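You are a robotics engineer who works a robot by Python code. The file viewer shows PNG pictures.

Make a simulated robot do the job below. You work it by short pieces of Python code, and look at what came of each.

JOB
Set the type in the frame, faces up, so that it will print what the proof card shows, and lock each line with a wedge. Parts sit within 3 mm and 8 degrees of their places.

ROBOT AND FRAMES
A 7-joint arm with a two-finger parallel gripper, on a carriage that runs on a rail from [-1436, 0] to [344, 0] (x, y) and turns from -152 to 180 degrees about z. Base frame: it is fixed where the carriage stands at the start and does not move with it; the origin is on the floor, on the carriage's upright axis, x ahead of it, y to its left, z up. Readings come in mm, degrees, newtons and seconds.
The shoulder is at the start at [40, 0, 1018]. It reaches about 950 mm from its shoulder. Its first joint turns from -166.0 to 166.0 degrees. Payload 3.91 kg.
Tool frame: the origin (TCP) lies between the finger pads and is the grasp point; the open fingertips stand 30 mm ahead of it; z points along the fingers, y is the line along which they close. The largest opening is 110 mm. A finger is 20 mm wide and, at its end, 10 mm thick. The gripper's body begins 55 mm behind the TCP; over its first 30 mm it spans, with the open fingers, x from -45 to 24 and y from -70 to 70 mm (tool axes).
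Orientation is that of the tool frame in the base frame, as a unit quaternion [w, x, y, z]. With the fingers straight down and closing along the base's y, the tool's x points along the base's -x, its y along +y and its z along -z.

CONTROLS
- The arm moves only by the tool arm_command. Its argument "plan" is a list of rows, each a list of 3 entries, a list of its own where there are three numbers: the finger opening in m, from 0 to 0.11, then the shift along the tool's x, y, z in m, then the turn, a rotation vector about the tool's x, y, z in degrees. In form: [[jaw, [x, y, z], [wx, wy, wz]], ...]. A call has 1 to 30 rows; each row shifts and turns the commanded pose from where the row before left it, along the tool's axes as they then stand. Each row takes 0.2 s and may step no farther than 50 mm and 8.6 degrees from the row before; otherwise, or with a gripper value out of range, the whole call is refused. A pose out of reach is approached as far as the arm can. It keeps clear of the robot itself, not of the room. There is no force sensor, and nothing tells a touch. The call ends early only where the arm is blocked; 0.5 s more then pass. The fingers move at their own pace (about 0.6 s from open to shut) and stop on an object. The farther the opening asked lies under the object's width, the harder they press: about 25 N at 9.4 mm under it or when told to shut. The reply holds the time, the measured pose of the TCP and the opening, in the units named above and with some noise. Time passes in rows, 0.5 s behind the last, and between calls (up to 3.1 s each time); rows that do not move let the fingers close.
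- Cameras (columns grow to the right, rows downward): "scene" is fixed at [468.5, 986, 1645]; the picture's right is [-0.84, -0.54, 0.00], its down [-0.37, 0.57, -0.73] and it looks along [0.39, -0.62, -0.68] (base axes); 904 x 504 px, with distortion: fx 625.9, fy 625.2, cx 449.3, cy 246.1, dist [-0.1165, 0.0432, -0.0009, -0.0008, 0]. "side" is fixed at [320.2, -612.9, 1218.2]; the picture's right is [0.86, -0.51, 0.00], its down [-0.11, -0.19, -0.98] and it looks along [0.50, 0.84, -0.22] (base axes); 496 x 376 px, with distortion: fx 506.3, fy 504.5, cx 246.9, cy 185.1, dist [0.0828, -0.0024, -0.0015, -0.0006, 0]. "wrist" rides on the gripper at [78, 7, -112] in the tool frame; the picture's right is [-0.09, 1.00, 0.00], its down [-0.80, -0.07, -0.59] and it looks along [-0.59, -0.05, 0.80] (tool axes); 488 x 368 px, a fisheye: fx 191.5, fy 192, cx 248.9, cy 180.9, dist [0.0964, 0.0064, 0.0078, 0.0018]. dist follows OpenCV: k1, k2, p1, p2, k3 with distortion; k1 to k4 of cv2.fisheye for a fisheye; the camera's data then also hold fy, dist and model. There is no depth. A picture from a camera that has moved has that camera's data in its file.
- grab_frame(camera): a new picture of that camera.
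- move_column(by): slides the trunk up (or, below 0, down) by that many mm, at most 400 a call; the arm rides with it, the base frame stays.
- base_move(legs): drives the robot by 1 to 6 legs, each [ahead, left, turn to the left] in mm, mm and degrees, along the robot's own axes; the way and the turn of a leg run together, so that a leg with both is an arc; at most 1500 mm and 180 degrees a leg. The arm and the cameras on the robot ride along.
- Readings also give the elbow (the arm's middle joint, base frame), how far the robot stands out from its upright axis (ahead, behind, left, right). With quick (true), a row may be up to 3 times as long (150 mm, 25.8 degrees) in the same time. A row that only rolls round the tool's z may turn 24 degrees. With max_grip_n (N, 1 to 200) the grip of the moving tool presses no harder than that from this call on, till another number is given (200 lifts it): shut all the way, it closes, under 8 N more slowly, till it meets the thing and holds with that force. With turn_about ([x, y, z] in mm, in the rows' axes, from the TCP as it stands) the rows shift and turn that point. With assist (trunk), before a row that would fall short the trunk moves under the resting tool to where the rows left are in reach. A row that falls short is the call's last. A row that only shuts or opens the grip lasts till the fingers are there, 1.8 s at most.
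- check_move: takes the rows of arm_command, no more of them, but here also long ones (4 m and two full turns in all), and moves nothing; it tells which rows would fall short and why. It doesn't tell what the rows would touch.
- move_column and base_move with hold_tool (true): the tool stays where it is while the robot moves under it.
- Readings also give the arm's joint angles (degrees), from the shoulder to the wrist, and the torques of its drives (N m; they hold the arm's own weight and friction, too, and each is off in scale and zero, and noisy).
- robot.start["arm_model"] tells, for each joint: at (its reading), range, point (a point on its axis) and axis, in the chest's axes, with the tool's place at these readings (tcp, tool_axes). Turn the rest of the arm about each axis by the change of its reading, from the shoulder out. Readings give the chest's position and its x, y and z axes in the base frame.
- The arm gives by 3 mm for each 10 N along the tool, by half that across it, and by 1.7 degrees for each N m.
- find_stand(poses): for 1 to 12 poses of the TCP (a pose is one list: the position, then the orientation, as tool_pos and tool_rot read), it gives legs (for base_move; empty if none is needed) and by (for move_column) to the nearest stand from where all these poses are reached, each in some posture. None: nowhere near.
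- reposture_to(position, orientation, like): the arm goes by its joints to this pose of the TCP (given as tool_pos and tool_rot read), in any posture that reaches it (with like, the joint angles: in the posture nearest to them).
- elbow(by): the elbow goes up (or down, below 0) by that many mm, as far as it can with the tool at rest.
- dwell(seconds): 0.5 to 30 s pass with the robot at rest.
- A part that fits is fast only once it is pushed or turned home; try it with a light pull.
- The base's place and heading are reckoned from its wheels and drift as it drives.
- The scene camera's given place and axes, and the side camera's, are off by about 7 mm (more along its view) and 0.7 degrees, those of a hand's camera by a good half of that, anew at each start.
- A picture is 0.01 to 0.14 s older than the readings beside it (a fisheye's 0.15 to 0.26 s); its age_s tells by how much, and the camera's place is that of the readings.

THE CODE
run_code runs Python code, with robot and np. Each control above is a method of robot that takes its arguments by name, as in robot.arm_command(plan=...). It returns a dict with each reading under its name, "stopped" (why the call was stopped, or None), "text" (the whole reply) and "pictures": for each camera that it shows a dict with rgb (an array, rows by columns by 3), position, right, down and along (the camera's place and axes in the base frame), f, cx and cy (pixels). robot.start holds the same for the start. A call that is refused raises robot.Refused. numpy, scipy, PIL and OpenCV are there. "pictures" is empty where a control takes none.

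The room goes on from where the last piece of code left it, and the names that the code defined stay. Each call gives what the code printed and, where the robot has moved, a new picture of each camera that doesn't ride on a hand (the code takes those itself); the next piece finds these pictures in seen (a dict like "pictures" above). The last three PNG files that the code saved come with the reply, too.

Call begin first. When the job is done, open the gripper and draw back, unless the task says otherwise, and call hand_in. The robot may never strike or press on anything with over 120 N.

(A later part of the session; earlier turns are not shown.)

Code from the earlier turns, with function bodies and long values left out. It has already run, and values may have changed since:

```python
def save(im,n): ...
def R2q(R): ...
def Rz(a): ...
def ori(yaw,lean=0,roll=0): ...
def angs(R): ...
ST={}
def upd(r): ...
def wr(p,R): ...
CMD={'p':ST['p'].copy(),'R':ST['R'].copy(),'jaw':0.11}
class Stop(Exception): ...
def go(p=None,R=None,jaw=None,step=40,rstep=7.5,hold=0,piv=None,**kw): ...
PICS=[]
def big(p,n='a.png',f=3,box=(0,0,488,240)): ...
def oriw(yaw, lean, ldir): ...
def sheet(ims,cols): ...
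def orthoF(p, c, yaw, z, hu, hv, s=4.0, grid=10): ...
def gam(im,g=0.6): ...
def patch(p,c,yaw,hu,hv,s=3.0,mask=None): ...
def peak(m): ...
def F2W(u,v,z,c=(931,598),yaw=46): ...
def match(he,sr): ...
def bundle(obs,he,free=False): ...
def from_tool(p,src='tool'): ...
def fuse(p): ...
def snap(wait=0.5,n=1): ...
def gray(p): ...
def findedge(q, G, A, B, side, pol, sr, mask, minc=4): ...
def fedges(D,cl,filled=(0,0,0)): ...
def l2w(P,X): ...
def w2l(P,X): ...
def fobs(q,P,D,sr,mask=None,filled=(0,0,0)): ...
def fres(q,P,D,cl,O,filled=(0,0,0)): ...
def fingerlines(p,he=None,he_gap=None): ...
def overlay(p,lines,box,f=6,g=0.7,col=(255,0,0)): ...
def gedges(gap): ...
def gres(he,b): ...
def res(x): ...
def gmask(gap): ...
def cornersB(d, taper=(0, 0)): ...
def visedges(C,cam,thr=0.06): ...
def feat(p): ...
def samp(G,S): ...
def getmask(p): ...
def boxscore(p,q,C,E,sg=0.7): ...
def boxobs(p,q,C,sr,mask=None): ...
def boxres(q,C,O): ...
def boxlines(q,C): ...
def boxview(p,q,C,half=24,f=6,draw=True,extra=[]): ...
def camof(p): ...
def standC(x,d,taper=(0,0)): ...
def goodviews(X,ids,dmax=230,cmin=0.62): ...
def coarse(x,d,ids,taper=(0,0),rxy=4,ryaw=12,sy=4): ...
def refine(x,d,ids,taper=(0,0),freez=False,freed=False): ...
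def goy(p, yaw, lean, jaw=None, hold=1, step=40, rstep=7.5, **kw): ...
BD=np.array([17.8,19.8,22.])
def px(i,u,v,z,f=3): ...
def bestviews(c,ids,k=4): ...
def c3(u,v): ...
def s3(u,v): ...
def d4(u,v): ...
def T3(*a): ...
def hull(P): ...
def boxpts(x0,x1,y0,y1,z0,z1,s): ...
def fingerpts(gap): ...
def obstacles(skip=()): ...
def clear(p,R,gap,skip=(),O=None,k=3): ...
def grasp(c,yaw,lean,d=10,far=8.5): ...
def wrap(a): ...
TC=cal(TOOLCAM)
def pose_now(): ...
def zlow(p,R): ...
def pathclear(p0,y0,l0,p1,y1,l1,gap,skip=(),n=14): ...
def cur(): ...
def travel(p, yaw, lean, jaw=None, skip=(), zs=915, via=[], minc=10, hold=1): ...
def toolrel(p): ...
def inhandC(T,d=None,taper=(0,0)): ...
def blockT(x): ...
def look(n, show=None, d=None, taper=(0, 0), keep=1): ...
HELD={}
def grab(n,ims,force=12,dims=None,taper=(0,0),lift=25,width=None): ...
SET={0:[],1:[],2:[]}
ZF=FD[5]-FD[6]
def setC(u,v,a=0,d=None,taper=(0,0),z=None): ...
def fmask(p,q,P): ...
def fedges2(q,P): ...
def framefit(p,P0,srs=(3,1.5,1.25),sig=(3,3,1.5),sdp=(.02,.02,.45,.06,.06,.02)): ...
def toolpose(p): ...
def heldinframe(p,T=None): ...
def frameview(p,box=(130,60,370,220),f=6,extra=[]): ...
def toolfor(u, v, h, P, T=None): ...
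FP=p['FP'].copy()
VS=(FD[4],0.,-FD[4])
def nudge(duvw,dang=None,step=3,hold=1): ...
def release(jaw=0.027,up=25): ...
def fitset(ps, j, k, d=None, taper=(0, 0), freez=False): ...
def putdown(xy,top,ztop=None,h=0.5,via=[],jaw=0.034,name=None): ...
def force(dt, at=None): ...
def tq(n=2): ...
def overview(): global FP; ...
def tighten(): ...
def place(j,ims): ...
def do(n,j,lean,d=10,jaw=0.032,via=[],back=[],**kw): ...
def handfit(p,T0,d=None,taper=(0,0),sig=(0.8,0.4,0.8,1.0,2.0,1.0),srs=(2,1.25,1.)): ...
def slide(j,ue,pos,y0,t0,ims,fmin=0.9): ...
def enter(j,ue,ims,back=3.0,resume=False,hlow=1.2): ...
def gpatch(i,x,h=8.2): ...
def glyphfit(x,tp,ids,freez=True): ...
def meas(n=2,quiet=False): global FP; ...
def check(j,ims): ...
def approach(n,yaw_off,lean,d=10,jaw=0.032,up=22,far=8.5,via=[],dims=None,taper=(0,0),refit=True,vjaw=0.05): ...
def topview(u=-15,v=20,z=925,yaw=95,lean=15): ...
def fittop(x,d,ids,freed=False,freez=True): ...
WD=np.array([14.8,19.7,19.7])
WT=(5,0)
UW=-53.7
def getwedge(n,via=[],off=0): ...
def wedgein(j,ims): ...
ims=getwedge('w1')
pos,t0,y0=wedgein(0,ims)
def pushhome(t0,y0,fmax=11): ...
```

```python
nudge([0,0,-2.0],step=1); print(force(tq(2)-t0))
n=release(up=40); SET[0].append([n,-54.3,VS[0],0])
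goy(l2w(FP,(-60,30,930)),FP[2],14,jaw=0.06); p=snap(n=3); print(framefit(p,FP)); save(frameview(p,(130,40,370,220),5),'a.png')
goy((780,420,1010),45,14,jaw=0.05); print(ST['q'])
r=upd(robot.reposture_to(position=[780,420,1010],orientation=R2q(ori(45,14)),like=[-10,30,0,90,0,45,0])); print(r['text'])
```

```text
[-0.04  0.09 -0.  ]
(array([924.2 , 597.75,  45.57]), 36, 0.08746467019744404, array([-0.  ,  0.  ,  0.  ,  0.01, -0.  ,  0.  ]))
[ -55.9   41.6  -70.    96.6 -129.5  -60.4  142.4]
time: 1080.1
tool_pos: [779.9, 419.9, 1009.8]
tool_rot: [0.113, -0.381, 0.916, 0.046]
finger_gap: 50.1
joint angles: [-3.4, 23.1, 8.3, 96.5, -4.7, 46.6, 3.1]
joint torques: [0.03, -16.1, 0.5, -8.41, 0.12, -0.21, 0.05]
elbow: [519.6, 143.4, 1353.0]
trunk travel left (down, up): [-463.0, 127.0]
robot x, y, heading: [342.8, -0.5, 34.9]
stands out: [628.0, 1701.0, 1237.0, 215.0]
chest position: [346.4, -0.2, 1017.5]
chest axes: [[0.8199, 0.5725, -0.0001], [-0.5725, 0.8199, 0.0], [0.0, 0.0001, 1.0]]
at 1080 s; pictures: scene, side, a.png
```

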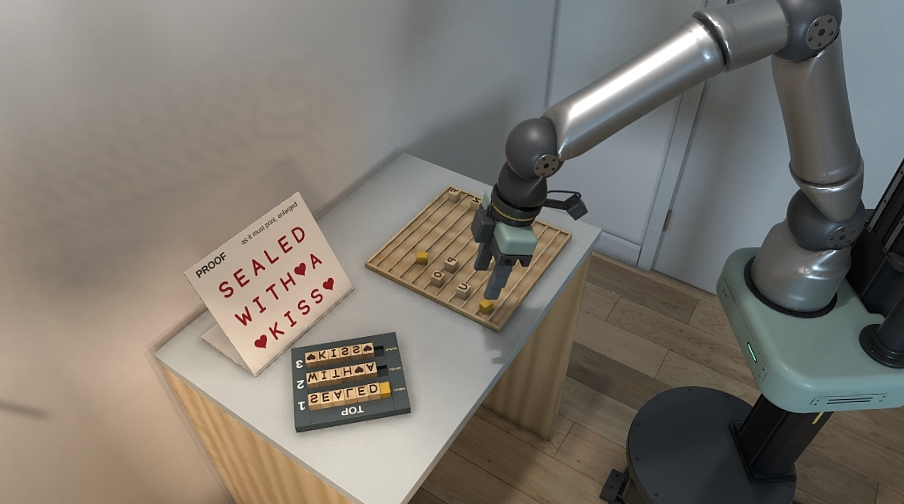

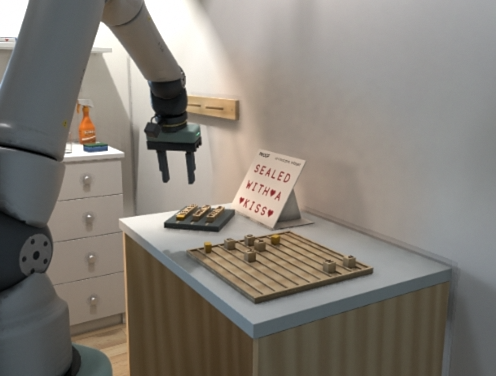

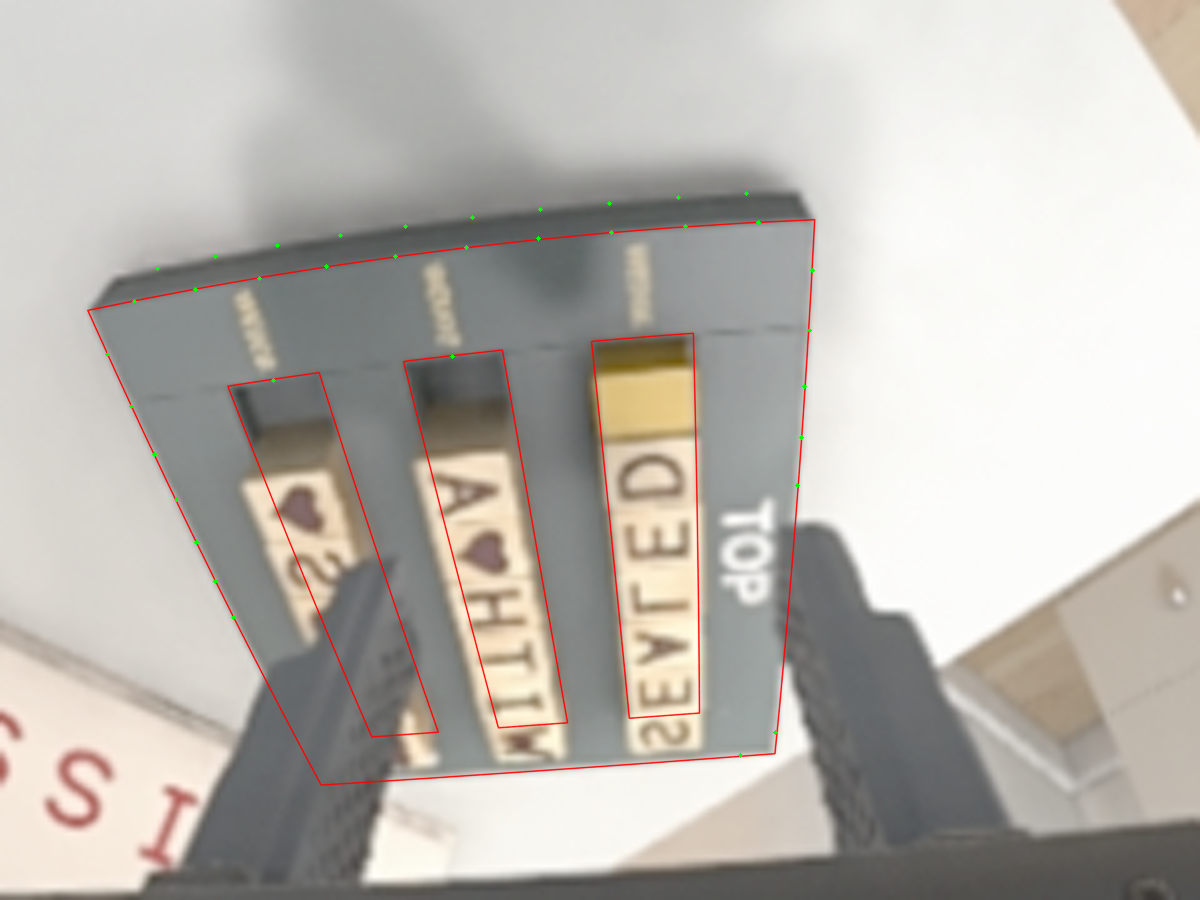

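```python
CMD['p']=np.array([780,420,1010.]); CMD['R']=ori(45,14); CMD['yaw']=45
overview()
u,v=-36.5,VS[2]
def tgtpose(u,v,P,lean=20,d=9.5,far=7.5): return grasp(l2w(P,(u,v,ZF+22)),P[2],lean,d,far)
g,R=tgtpose(u,v,FP); goy(g+[0,0,25],FP[2],20,jaw=0.027,hold=2)
for h in(14,0):
    p=snap(n=2); P,k,rms,dp=framefit(p,FP,sig=(.8,.8,.15)); e=toolpose(p)[0]-CMD['p']; g,R=tgtpose(u,v,P); print(e,k)
    goy(g-e+[0,0,h],FP[2],20,step=4)
p=snap(n=2); P,k,rms,dp=framefit(p,FP,sig=(.8,.8,.15)); tp,tR=toolpose(p); print(tp-tgtpose(u,v,P)[0])
t0=tq(2)
T=(tR.T@(l2w(P,(u,v,ZF+22))-tp),tR.T@Rz(P[2])); HELD.update(n='h3',T=T,T0=T,d=BD,taper=(0,0)); keep=SET[2].pop()
upd(robot.arm_command(plan=[[0.0,[0,0,0],[0,0,0]]]*3,max_grip_n=20)); CMD['jaw']=0.0
p,pos,an,y0=meas(); print(ST['gap'],force(tq(2)-t0)); save(boxview(p,TC,inhandC(T),28,8),'a.png')
pos,F=pushhome(t0,y0)
for i in range(11):
    nudge([0,0,1.0],step=1); p,pos,an,y=meas(quiet=True); F=force(tq(2)-t0); print('  pull',pos,'F',F)
    if F[2]<-2.5 or pos[2]>1.5: break
```

```text
frame [924.14 598.02  45.5 ] 47 0.24
[1.83 0.93 0.37] 39
[ 0.19  0.45 -0.18] 39
[ 0.34 -0.45  1.11]
  at [-36.49 -39.86   0.01] ang [ 0.  0. -0.] | frame [924.21 597.6   45.52] 37 0.12 | slip [ 0.07 -0.11 -0.26  0.18  0.42 -0.15] 6 0.18
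19.2 [ 0.13  0.1  -0.19]
  push [-36.45 -39.9   -0.21] F [ 0.55 -0.08  1.86] slip [ 0.   -0.25 -0.07 -0.26  0.14  0.49]
  push [-36.51 -39.89  -0.21] F [ 0.27 -0.1   3.89] slip [-0.05  0.02  0.03 -0.05 -0.06  0.06]
  push [-36.55 -39.87  -0.17] F [0.11 0.01 5.44] slip [ 0.01 -0.21 -0.03 -0.26 -0.03  0.54]
  push [-36.43 -39.9   -0.3 ] F [-0.16  0.05  6.9 ] slip [-0.07 -0.01  0.04  0.05 -0.2  -0.13]
  push [-36.42 -39.95  -0.29] F [-0.41  0.16  8.67] slip [ 0.04 -0.24 -0.04 -0.24  0.12  0.49]
  push [-36.38 -39.93  -0.33] F [-0.77  0.06 10.21] slip [-0.04  0.01  0.01  0.02 -0.11 -0.05]
  push [-36.3  -39.93  -0.35] F [-1.06 -0.01 11.71] slip [-0.04  0.13  0.05 -0.12 -0.32  0.11]
  pull [-36.17 -39.94  -0.31] F [-0.82  0.08 10.18]
  pull [-36.32 -39.94  -0.25] F [ 1.44 -0.41  8.69]
  pull [-36.39 -39.92  -0.29] F [-0.1   0.13  7.  ]
  pull [-36.38 -39.94  -0.28] F [ 0.06 -0.    5.64]
  pull [-36.45 -40.06  -0.32] F [0.61 1.08 3.93]
  pull [-37.56 -40.02  -0.17] F [ 0.85 -0.22  2.72]
  pull [-37.86 -39.98  -0.16] F [-0.24  0.03  0.26]
  pull [-37.69 -39.98   0.9 ] F [ 0.05 -0.02 -0.15]
  pull [-37.69 -39.97   0.82] F [ 0.01  0.08 -0.06]
  pull [-37.66 -39.94   1.83] F [-0.03  0.01  0.01]
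at 1116 s; pictures: scene, side, a.png
```

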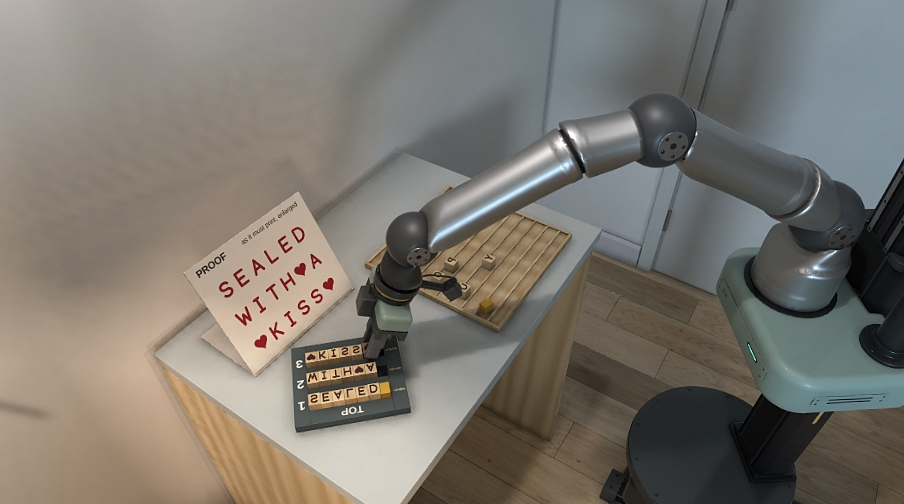

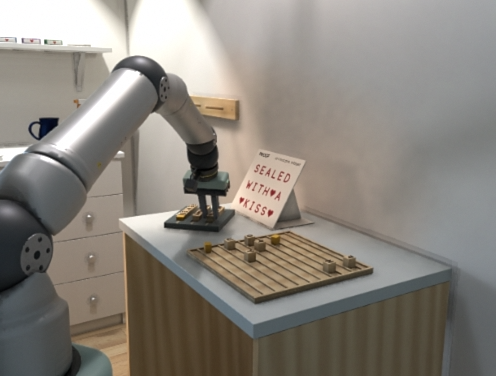

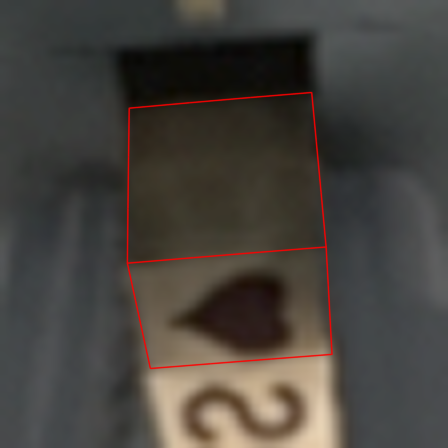

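```python
ims=[]
nudge([0,0,-1.2],step=1); p,pos,an,y=meas(quiet=True)
pos=slide(2,-36.5,pos,y0,t0,ims,fmin=1.0)
n=release(); SET[2].append(keep); check(2,ims)
ims+=getwedge('w2'); save(sheet(ims,6),'a.png')
pos,t0,y0=wedgein(2,ims); save(sheet(ims,6),'a.png')
```

```text
slide [-36.62 -40.16   0.65] F [-0.04  0.15 -0.18] slip [-0.04 -0.32  0.15 -0.44  0.29  0.17]
  slide [-36.03 -39.83   0.89] F [-0.54  0.04  0.01] slip [ 0.06  0.09 -0.04 -0.07  0.25  0.04]
  slide [-35.53 -40.02   0.08] F [-1.63  0.03  0.26] slip [-0.06 -0.32  0.12 -0.47  0.26  0.2 ]
set h3 [-36.79 -40.32   1.63 850.76] 6 0.48 frame [923.98 597.09  45.49] 47 0.1
clear [(7.5, 'fing', 'tray'), (19.5, 'fing', 'table'), (27.9, 'fing', 'U')] wr 525
above (25.5, 'fing', 'tray')
w2 seen [819.15 352.88 848.47  71.53] diff [-0.18 -0.01 -0.    1.32] 14 0.24
 off [ 0.65 -0.61 -2.48]
 off [-1.58 -0.49  0.14]
in tool before closing [-6.33  0.2  25.33]
gap 19.0 19.0 hand fit [-0.31  0.04 -0.17  0.04  1.93 -0.22] 9 0.13
frame [924.37 597.57  45.56] 46 0.22
wr 685 lean 13.4 [(2.2, 'fing', 'frame'), (18.9, 'fing', 'table'), (81.6, 'body', 'frame')]
  above [-53.63 -39.22  23.42] [-0.05 -0.17 -0.01]
  foot in [-53.74 -40.06  16.44] [ 0.16  0.13 -0.13]
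  hover [-53.78 -40.02  12.46] [-0.09  0.01  0.27] [ 0.31 -0.03  0.02 -0.21  0.98  0.52]
  entry [-53.8  -40.03   7.25] F [0.2  0.04 0.06] slip [ 0.15 -0.04  0.05  0.13  0.36 -0.29]
  down [-53.15 -40.11   3.99] F [-0.01  0.06  0.44] slip [ 0.1  -0.04  0.08  0.21  0.03  0.15]
  down [-53.2  -40.16   1.98] F [-0.04  0.1   0.11] slip [ 0.48 -0.05 -0.11  0.68  1.25  0.19]
at 1152 s; pictures: scene, side, a.png
```

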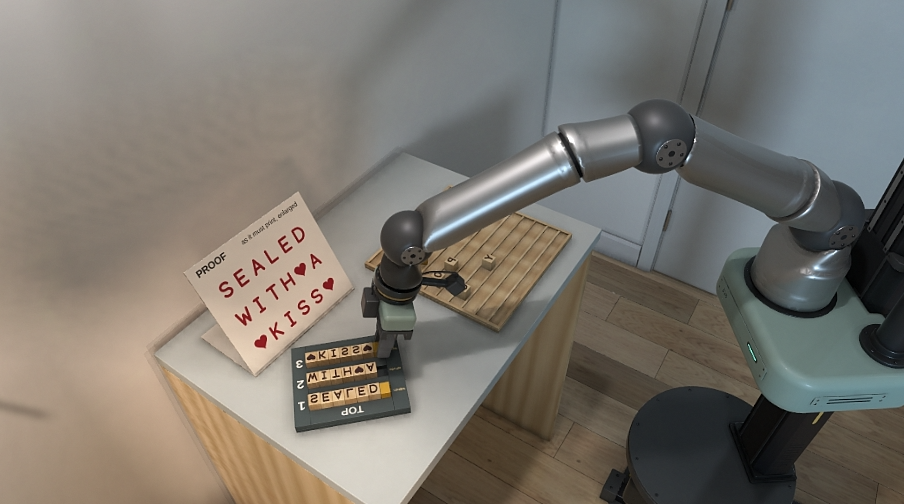

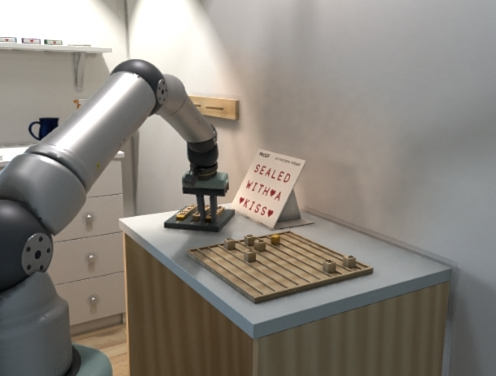

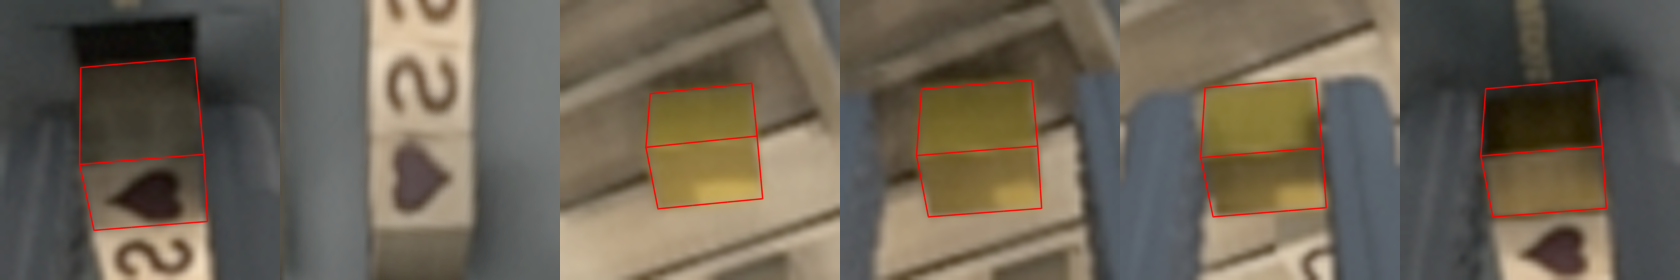

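```python
def lock(j,t0,y0):
    pos,F=pushhome(t0,y0); held=False
    for i in range(12):
        nudge([0,0,1.0],step=1); p,pos,an,y=meas(quiet=True); F=force(tq(2)-t0); print('  pull',pos,'F',F)
        if F[2]<-2.5: held=True; break
        if pos[2]>1.5: break
    if not held: print('NOT FAST'); raise Stop()
    nudge([0,0,-2.0],step=1); print(' eased',force(tq(2)-t0))
    n=release(up=40); SET[j].append([n,float(pos[0]),VS[j],0]); goy(l2w(FP,(-70,-10,925)),45,16,hold=0)
lock(2,t0,y0)
```

```text
push [-53.13 -40.07   0.6 ] F [ 0.14 -0.01  0.27] slip [ 0.19 -0.1  -0.05  0.48 -0.34  0.  ]
  push [-53.08 -40.06   0.42] F [0.33 0.03 2.6 ] slip [ 0.09 -0.08  0.11 -0.15 -0.19  0.24]
  push [-54.65 -40.22   0.7 ] F [-3.12 -0.04  5.38] slip [-0.21 -0.06  0.05 -0.6  -2.17  0.42]
  push [-54.57 -40.24   0.55] F [-5.05 -0.6   6.8 ] slip [-0.24 -0.03  0.04 -0.56 -2.6   0.4 ]
  push [-54.54 -40.23   0.61] F [-3.25 -0.85  7.81] slip [-0.18 -0.02  0.06 -0.5  -2.37  0.43]
  push [-54.48 -40.27   0.59] F [-3.65 -1.04  9.44] slip [-0.15 -0.04  0.07 -0.7  -2.45  0.45]
  push [-54.39 -40.26   0.55] F [-4.21 -1.13 10.78] slip [-0.18 -0.06  0.06 -0.63 -1.99  0.49]
  push [-54.38 -40.26   0.5 ] F [-7.04 -0.78 14.4 ] slip [-0.23 -0.03  0.04 -0.53 -1.93  0.45]
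  pull [-54.39 -40.23   0.5 ] F [-4.42 -1.08 10.74]
  pull [-54.39 -40.21   0.5 ] F [-3.95 -1.23  9.01]
  pull [-54.4  -40.21   0.49] F [-3.67 -1.21  7.56]
  pull [-54.34 -40.24   0.44] F [-2.71  0.14  5.8 ]
  pull [-54.38 -40.21   0.48] F [-2.4   0.29  4.31]
  pull [-54.39 -40.19   0.46] F [-2.37  0.39  2.84]
  pull [-54.4  -40.13   0.47] F [-1.15 -0.89 -0.13]
  pull [-53.43 -39.66   2.09] F [-0.04 -0.21  0.18]
NOT FAST
Traceback (most recent call last):
  File "code68", line 11, in <module>
    lock(2,t0,y0)
    ~~~~^^^^^^^^^
  File "code68", line 8, in lock
    if not held: print('NOT FAST'); raise Stop()
                                    ^^^^^^^^^^^^
Stop
at 1177 s; pictures: scene, side
```

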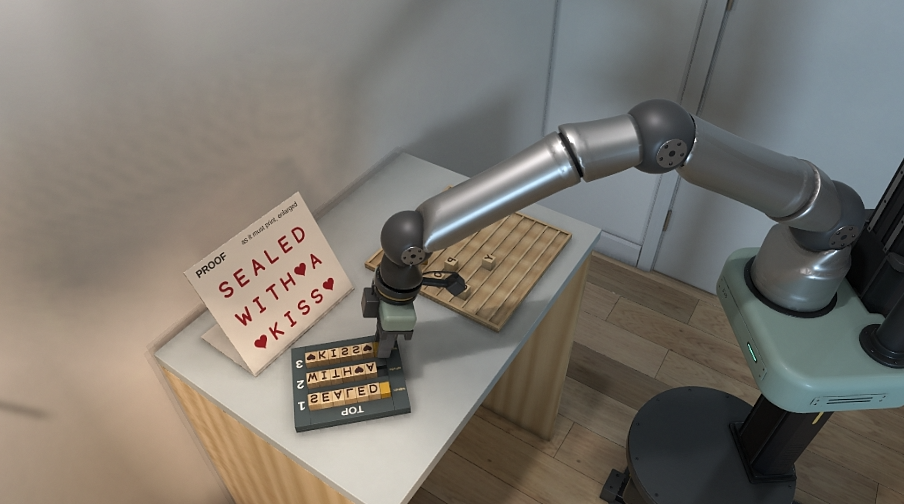

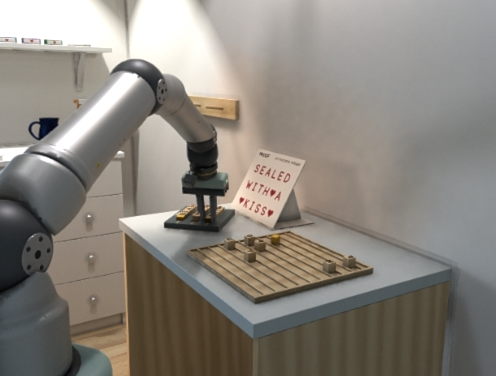

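```python
def lock(j,t0,y0):
    pos,F=pushhome(t0,y0,fmax=10)
    for i in range(10):
        if F[2]<4.5: break
        nudge([0,0,1.0],step=1); p,pos,an,y=meas(quiet=True); F=force(tq(2)-t0); print('  ease',pos,'F',F)
    return pos,F
pos,F=lock(2,t0,y0)
```

```text
push [-53.55 -40.52   0.92] F [0.21 0.14 0.22] slip [ 0.07 -0.04  0.08 -0.45 -0.09  0.42]
  push [-53.59 -40.56   0.33] F [ 0.23 -0.06  1.2 ] slip [ 0.15 -0.01  0.08 -0.7   0.21  0.51]
  push [-53.48 -39.91   0.24] F [ 0.48 -0.13  2.55] slip [ 0.21 -0.02 -0.11 -0.23 -0.16  0.34]
  push [-53.4  -39.82   0.12] F [ 0.12 -0.04  4.23] slip [ 0.27 -0.03 -0.06  0.18  0.15  0.35]
  push [-53.25 -39.71   0.03] F [-0.14 -0.06  5.88] slip [ 0.3  -0.03 -0.06  0.18  0.25  0.24]
  push [-53.01 -39.6    0.03] F [-0.26 -0.22  7.38] slip [ 0.22 -0.01 -0.01 -0.    0.17  0.35]
  push [-52.67 -39.6   -0.05] F [-0.59 -0.13  9.1 ] slip [ 0.23  0.02 -0.02 -0.08  0.2   0.5 ]
  push [-52.39 -39.61  -0.13] F [-0.81 -0.18 10.81] slip [ 0.11 -0.02  0.06 -0.19 -0.07  0.43]
  ease [-52.43 -39.54  -0.08] F [ 0.9  -0.53  8.74]
  ease [-52.62 -39.73   0.01] F [-0.16  0.75  7.71]
  ease [-52.88 -39.93   0.18] F [ 0.61 -0.22  5.8 ]
  ease [-52.82 -39.82   0.02] F [ 0.11 -0.13  4.62]
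  ease [-52.82 -39.75   0.03] F [ 0.15 -0.04  4.58]
  ease [-53.61 -39.66   0.36] F [-0.4  -0.25  0.66]
at 1198 s; pictures: scene, side
```

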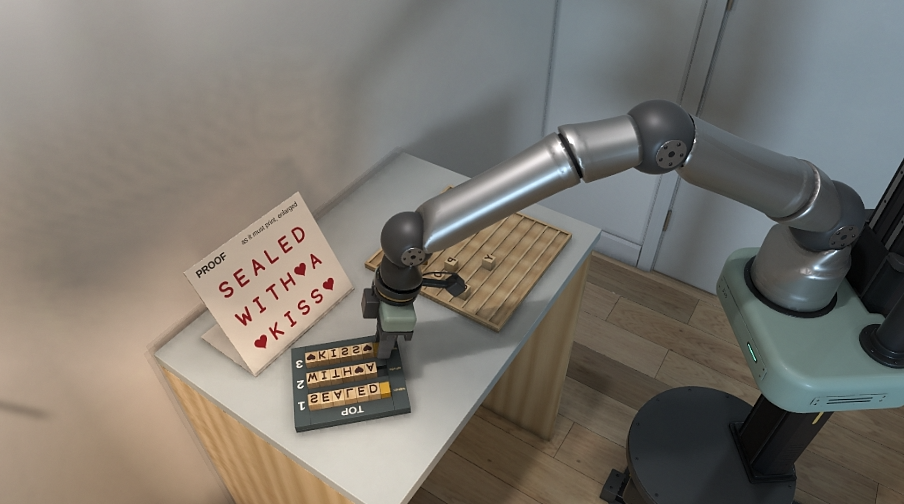

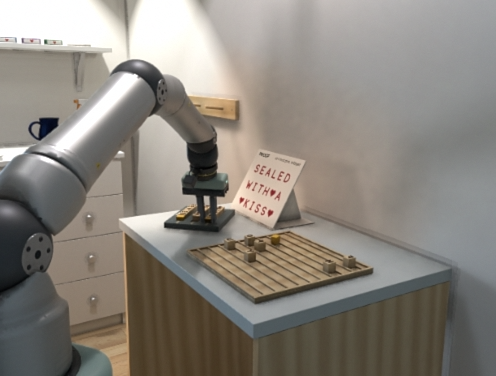

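```python
nudge([-0.4,0,14],step=2); nudge([0,0,16],step=5)
UW=-54.0
goy(CMD['p']+[0,0,15],*cur()[1:])
p=snap(n=3); T,y,k,rms=handfit(p,HELD['T'],WD,WT,sig=(.8,.3,.8,.6,1,.6)); print(y,k,rms)
ims=[boxview(p,TC,inhandC(HELD['T'],WD,WT),28,5)]
pos,t0,y0=wedgein(2,ims); save(sheet(ims,6),'a.png')
pos,F=pushhome(t0,y0,fmax=7)
```

```text
[ 0.13 -0.07  0.18  0.02  0.55  0.05] 7 0.17635365364493213
frame [923.71 597.8   45.48] 44 0.21
wr 684 lean 13.4 [(2.2, 'fing', 'frame'), (18.9, 'fing', 'table'), (81.6, 'body', 'frame')]
  above [-54.61 -39.29  22.99] [-0.06 -0.01  0.  ]
  foot in [-54.33 -40.17  17.82] [ 0.24  0.13 -0.27]
  hover [-54.47 -40.09  10.35] [ 0.22  0.03 -0.35] [-0.13  0.04 -0.23  0.05  0.56  0.13]
  entry [-54.42 -39.59   7.75] F [ 0.2  -0.23 -0.07] slip [-0.1  -0.   -0.22  0.18  0.36 -0.01]
  down [-53.61 -40.27   4.42] F [ 0.23  0.12 -0.29] slip [-0.38 -0.06 -0.04  0.04 -0.87 -0.11]
  down [-53.61 -40.32   1.99] F [ 0.23  0.27 -0.31] slip [-0.03 -0.01 -0.07 -0.47  1.    0.16]
  push [-53.6  -40.23   1.04] F [ 0.22  0.13 -0.1 ] slip [-0.22 -0.01 -0.2   0.26 -0.63 -0.05]
  push [-53.48 -40.18   0.26] F [0.3  0.08 0.87] slip [-0.23 -0.06 -0.25  0.01 -0.84  0.07]
  push [-53.51 -40.15   0.19] F [0.45 0.05 2.38] slip [-0.21 -0.01 -0.23  0.03 -0.81 -0.11]
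  push [-54.34 -40.08   0.36] F [-1.87  0.08  4.64] slip [-0.47 -0.04 -0.32  0.14 -2.83  0.02]
  push [-54.38 -40.1    0.4 ] F [-2.7   0.4   7.53] slip [-0.4  -0.01 -0.29 -0.07 -2.47  0.09]
at 1223 s; pictures: scene, side, a.png
```

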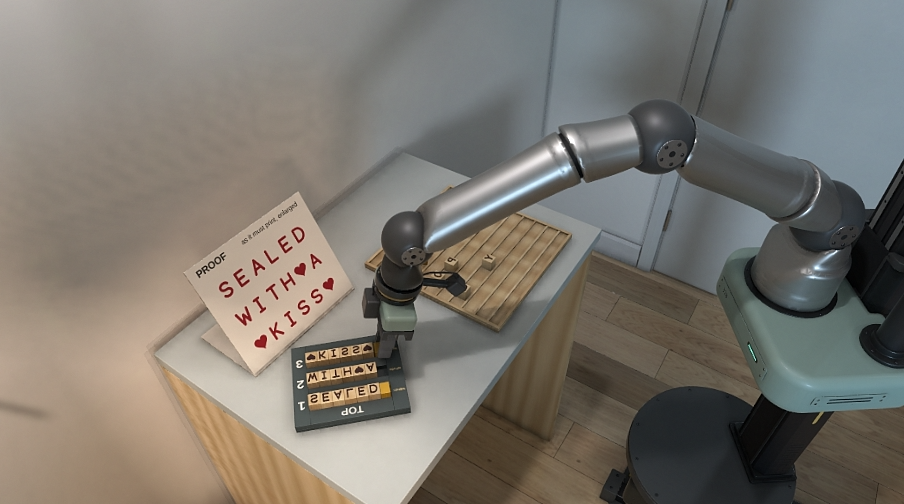

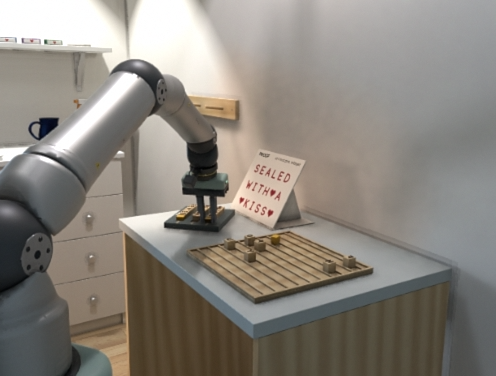

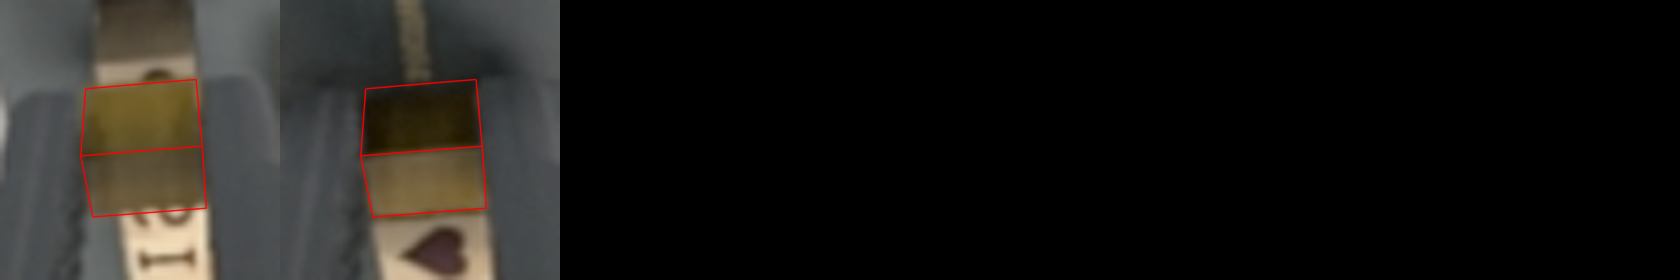

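```python
def letgo(j,t0,F):
    for i in range(6):
        if F[2]<4.5: break
        nudge([0,0,0.9],step=1); p,pos,an,y=meas(quiet=True); F=force(tq(2)-t0); print('  ease',pos,'F',F)
    n=release(jaw=0.028,up=40); SET[j].append([n,-54.4,VS[j],0]); goy(l2w(FP,(-70,-10,925)),45,16,hold=0)
letgo(2,t0,F)
ims=getwedge('w3',via=[((900,400,925),0,13)]); save(sheet(ims,6),'a.png')
travel((900,420,925),0,13)
UW=-53.7
pos,t0,y0=wedgein(1,ims); save(sheet(ims,6),'a.png')
pos,F=pushhome(t0,y0,fmax=7)
```

```text
ease [-54.37 -40.12   0.39] F [-2.4   0.42  5.83]
  ease [-54.41 -40.07   0.45] F [-2.67 -0.98  4.14]
clear [(7.9, 'fing', 'tray'), (10.6, 'fing', 'P'), (13.9, 'fing', 'O')] wr 674
above (8.2, 'fing', 'P')
w3 seen [979.82 316.74 848.89  26.1 ] diff [-0.36 -0.11  0.   -0.9 ] 14 0.33
 off [ 0.78 -0.24  0.06]
 off [ 0.78 -0.24 -0.01]
in tool before closing [-4.91 -0.95 26.6 ]
gap 18.9 18.9 hand fit [-0.3  -0.1  -0.5  -0.19  2.05  0.1 ] 10 0.12
frame [924.03 597.56  45.43] 42 0.16
wr 687 lean 13.1 [(3.5, 'fing', 'frame'), (20.2, 'fing', 'table'), (82.9, 'body', 'frame')]
  above [-54.16  -0.09  24.04] [-0.06 -0.1   0.11]
  foot in [-52.91   0.17  17.54] [-0.02 -0.16 -0.14]
  hover [-52.9    0.11  12.19] [-0.07 -0.13  0.  ] [ 0.09  0.01 -0.07 -0.09  1.36  0.29]
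  entry [-53.43  -0.53   8.83] F [-0.1   0.19  2.77] slip [ 0.12 -0.03 -0.01 -0.16  0.58  0.45]
  entry [-53.76   0.82   7.78] F [ 0.12 -0.1  -0.17] slip [ 0.14 -0.07  0.01  0.29  0.58 -0.  ]
  down [-54.27   0.67   3.98] F [-0.14 -0.24  0.09] slip [-0.19 -0.12 -0.2   0.82 -2.72 -0.08]
  down [-53.19   0.33   1.91] F [ 0.15  0.02 -0.27] slip [ 0.39 -0.12  0.02  0.37  1.95  0.1 ]
  push [-53.29  -0.11   0.56] F [-0.07  0.19 -0.2 ] slip [ 0.14 -0.1  -0.02  0.52 -0.1  -0.06]
  push [-53.33  -0.1   -0.34] F [0.01 0.13 0.21] slip [-0.09 -0.13 -0.06  0.69 -1.48 -0.14]
  push [-53.73   0.37  -0.54] F [-0.62  0.89  1.76] slip [-0.11 -0.11 -0.1   0.81 -1.99 -0.17]
  push [-53.65   0.12  -0.55] F [-0.94  0.8   2.28] slip [-0.05 -0.15 -0.09  0.76 -1.38 -0.02]
  push [-53.59   0.09  -0.61] F [-0.08  0.63  5.33] slip [-0.09 -0.15 -0.03  0.64 -1.54 -0.12]
  push [-53.58   0.02  -0.6 ] F [-3.03  0.52  7.34] slip [-0.14 -0.12 -0.12  0.65 -1.01 -0.05]
at 1271 s; pictures: scene, side, a.png
```

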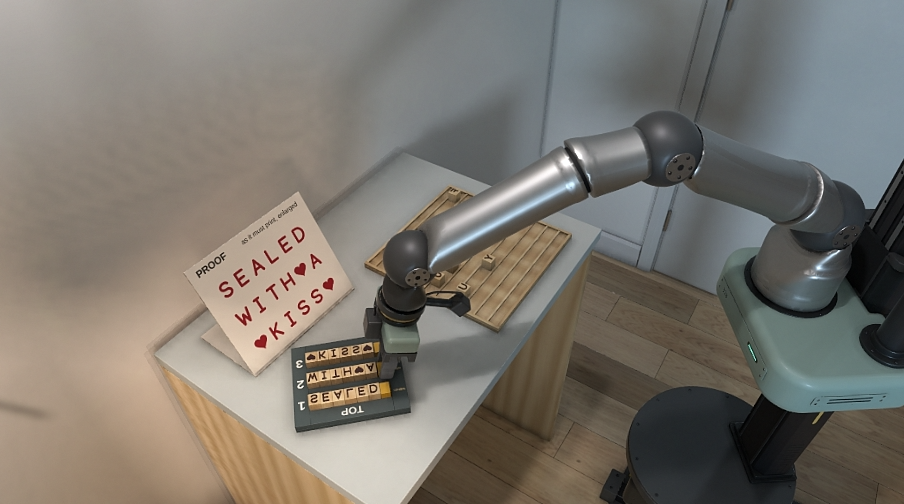

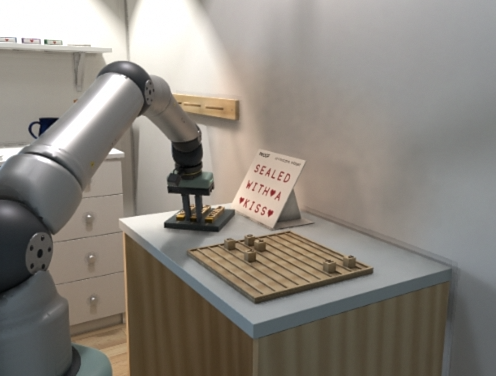

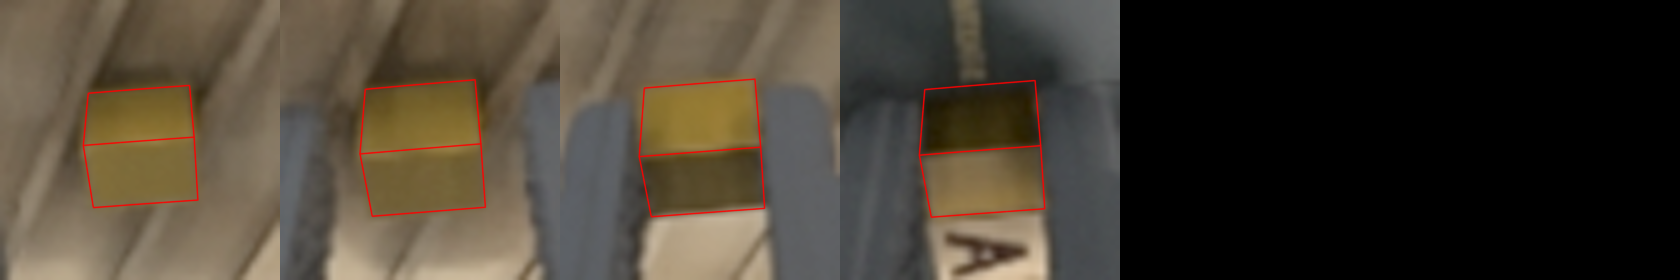

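```python
for dv in([0.8,0,-0.8],[-0.8,0,0.8],[-0.8,0,0.8]):
    nudge(dv,step=1); p,pos,an,y=meas(quiet=True); F=force(tq(2)-t0); print('  test',pos,'F',F)
```

```text
test [-53.51  -0.09  -0.66] F [-3.37  0.62  8.78]
  test [-53.54  -0.13  -0.69] F [-0.44  0.48  6.95]
  test [-53.56  -0.18  -0.67] F [2.35 0.41 5.4 ]
at 1276 s; pictures: scene, side
```

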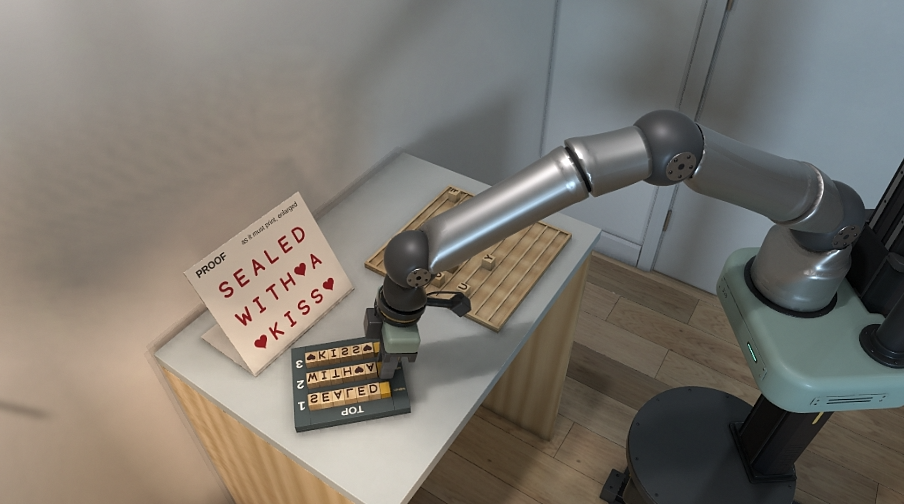

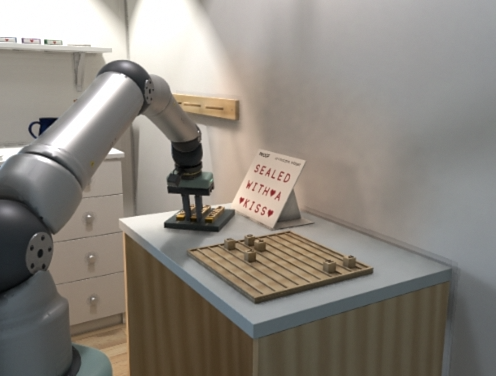

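```python
nudge([0.4,0,0.6],step=1); F=force(tq(2)-t0); print(F)
letgo(1,t0,F)
def wpose(j,P): return grasp(l2w(P,(-54.4,VS[j],ZF+WD[2])),P[2],13,7.7,5.5)
def regripw(j):
    overview(); g,R=wpose(j,FP); goy(g+[0,0,25],FP[2],13,jaw=0.028,hold=2)
    for h in(14,3,0):
        p=snap(n=2); P,k,rms,dp=framefit(p,FP,sig=(.8,.8,.15)); e=toolpose(p)[0]-CMD['p']; g,R=wpose(j,P)
        goy(g-e+[0,0,h],FP[2],13,step=4)
    p=snap(n=2); P,k,rms,dp=framefit(p,FP,sig=(.8,.8,.15)); tp,tR=toolpose(p); print(tp-wpose(j,P)[0])
    t0=tq(2)
    T=(tR.T@(l2w(P,(-54.4,VS[j],ZF+WD[2]))-tp),tR.T@Rz(P[2])); keep=SET[j].pop(); HELD.update(n=keep[0],T=T,T0=T,d=WD,taper=WT)
    upd(robot.arm_command(plan=[[0.0,[0,0,0],[0,0,0]]]*3,max_grip_n=15)); CMD['jaw']=0.0
    p,pos,an,y0=meas(); print(ST['gap'],force(tq(2)-t0)); save(boxview(p,TC,inhandC(T,WD,WT),28,8),'a.png')
    return t0,y0
t0,y0=regripw(0)
for dv in([0,0,-0.8],[0.8,0,0],[0.8,0,0],[-0.8,0,0],[-0.8,0,0]):
    nudge(dv,step=1); p,pos,an,y=meas(quiet=True); F=force(tq(2)-t0); print('  test',pos,'F',F)
```

```text
[0.08 0.64 5.34]
  ease [-53.55  -0.22  -0.71] F [0.46 0.38 2.42]
frame [924.07 598.31  45.5 ] 44 0.24
[-0.08  0.1   0.38]
  at [-54.37  39.82   0.16] ang [-0. -0. -0.] | frame [923.76 597.36  45.58] 29 0.08 | slip [-0.6   0.09 -1.05  0.12  1.23 -0.01] 9 0.15
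19.3 [-0.05 -0.01  0.06]
  test [-55.87  39.68   0.32] F [-1.39 -0.69  3.23]
  test [-55.84  39.68   0.25] F [-2.89  0.16  3.69]
  test [-55.9   39.68   0.34] F [-5.12  0.39  3.93]
  test [-55.86  39.69   0.28] F [-2.84  0.16  3.52]
  test [-55.86  39.7    0.28] F [-3.04  0.15  3.52]
at 1299 s; pictures: scene, side, a.png
```

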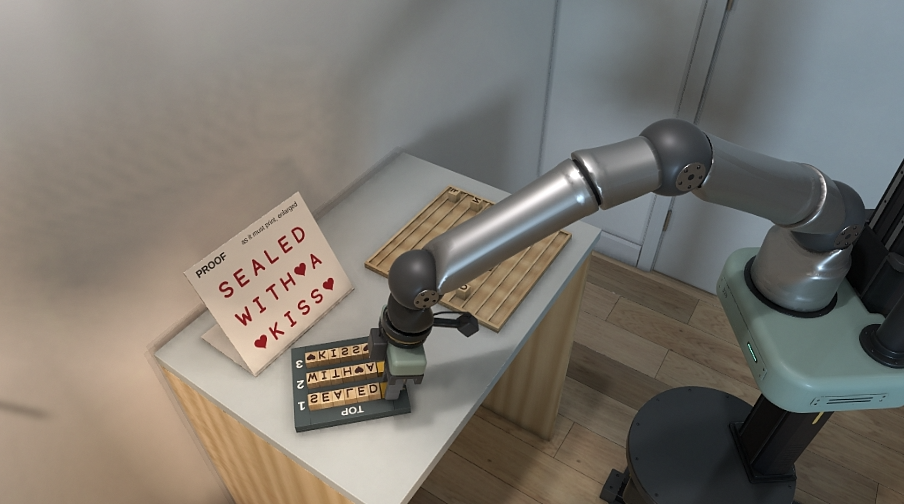

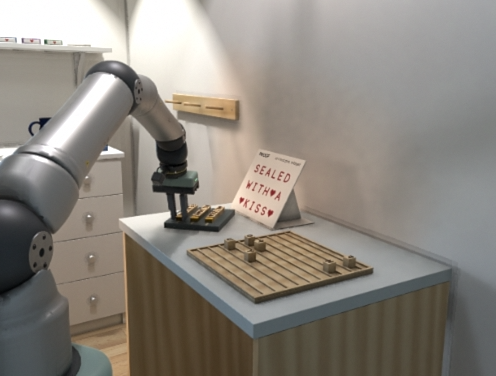

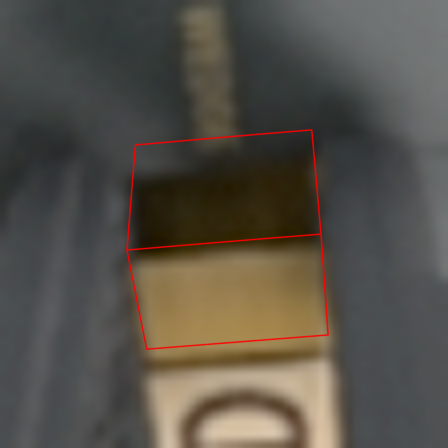

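```python
nudge([-0.3,0,-1.5],step=1); p,pos,an,y=meas(quiet=True); F=force(tq(2)-t0); print(pos,F)
letgo(0,t0,F)
FV=[]
for (u,v,z,yaw,lean) in[(-20,55,925,92,17),(-40,30,905,92,10)]: FV.append(topview(u,v,z,yaw,lean))
go(l2w(FP,(-50,0,935)),ori(45,14)); CMD['yaw']=45
goy(l2w(FP,(10,0,925)),FP[2],20); p=snap(n=4); print(framefit(p,FP)); FV.append(p)
go(l2w(FP,(-40,-30,920)),oriw(FP[2]-88,12,48),hold=1); CMD['yaw']=angs(CMD['R'])[0]; p=snap(n=4); print(framefit(p,FP)); FV.append(p)
for j in range(3):
    for k in range(7):
        nm=SET[j][k][0]; y,n_,rms=fitset(FV,j,k,d=(WD if k==6 else BD),freez=True)
        print(j+1,nm,'u %.1f (%+.1f) dv %+.1f yaw %+.1f top %.1f'%(y[0],y[0]-(53.5-18*k if k<6 else -54.4),y[1]-VS[j],y[2],y[3]-ZF),n_,round(rms,2))
p=FV[0]; im=gam(orthoF(camof(p),p['FP'],p['FP'][2]+90,ZF+22,80,95,4,0),0.8)
save(np.hstack([im,im[:,::-1]]),'a.png')
p=FV[1]; save(gam(orthoF(camof(p),l2w(p['FP'],(-40,0,0)),p['FP'][2]+90,ZF+20.5,62,45,9,5),0.8),'b.png')
```

```text
[-55.88  39.68   0.28] [-0.35 -0.21  6.72]
  ease [-55.9   39.7    0.36] F [-0.24 -0.05  4.94]
  ease [-55.82  39.7    0.18] F [ 0.23 -0.04  2.64]
(array([923.67, 597.87,  45.54]), 31, 0.14778990145101562, array([ 0.  , -0.  ,  0.24,  0.  , -0.  , -0.  ]))
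(array([923.58, 596.91,  45.58]), 40, 0.18417154497558355, array([ 0.  ,  0.  , -0.19, -0.01,  0.01, -0.  ]))
(array([924.08, 597.15,  45.5 ]), 35, 0.0815173547478635, array([-0.  ,  0.  , -0.15,  0.02, -0.01,  0.  ]))
(array([923.84, 597.4 ,  45.58]), 41, 0.10776547415884066, array([ 0.  ,  0.  , -0.4 , -0.03,  0.01,  0.  ]))
1 S1 u 54.4 (+0.9) dv -0.2 yaw +0.3 top 21.9 25 0.29
1 E1 u 34.9 (-0.6) dv +0.5 yaw +0.6 top 22.0 27 0.34
1 A2 u 16.7 (-0.8) dv +0.3 yaw +0.6 top 22.5 30 0.16
1 L u -1.1 (-0.6) dv +0.6 yaw +0.2 top 22.0 30 0.14
1 E2 u -19.2 (-0.7) dv +0.5 yaw -0.2 top 22.5 32 0.14
1 D u -36.5 (-0.0) dv -0.2 yaw +0.3 top 22.2 32 0.36
1 w1 u -54.5 (-0.1) dv +0.0 yaw -0.1 top 20.5 30 0.16
2 W u 52.5 (-1.0) dv +0.1 yaw +2.8 top 22.3 27 0.35
2 I1 u 34.7 (-0.8) dv -0.4 yaw +0.3 top 22.1 31 0.2
2 T u 16.7 (-0.8) dv -0.0 yaw -0.1 top 22.5 27 0.17
2 H u -1.2 (-0.7) dv -0.1 yaw -0.4 top 22.4 29 0.16
2 h1 u -19.1 (-0.6) dv -0.3 yaw +0.5 top 22.4 31 0.2
2 A1 u -36.7 (-0.2) dv -0.2 yaw +0.4 top 22.4 30 0.37
2 w3 u -54.6 (-0.2) dv +0.0 yaw +0.0 top 20.5 30 0.2
3 h2 u 52.6 (-0.9) dv -0.2 yaw +2.6 top 22.2 26 0.47
3 K u 34.2 (-1.3) dv -0.0 yaw +0.1 top 23.0 26 0.26
3 I2 u 18.0 (+0.5) dv +0.0 yaw +0.3 top 22.9 28 0.16
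3 S2 u -1.4 (-0.9) dv +0.1 yaw -0.4 top 22.7 27 0.26
3 S3 u -19.3 (-0.8) dv +0.2 yaw -0.1 top 22.8 27 0.16
3 h3 u -36.6 (-0.1) dv -0.2 yaw +0.2 top 22.5 25 0.39
3 w2 u -54.6 (-0.2) dv +0.2 yaw +0.3 top 21.0 26 0.17
at 1320 s; pictures: scene, side, a.png, b.png
```

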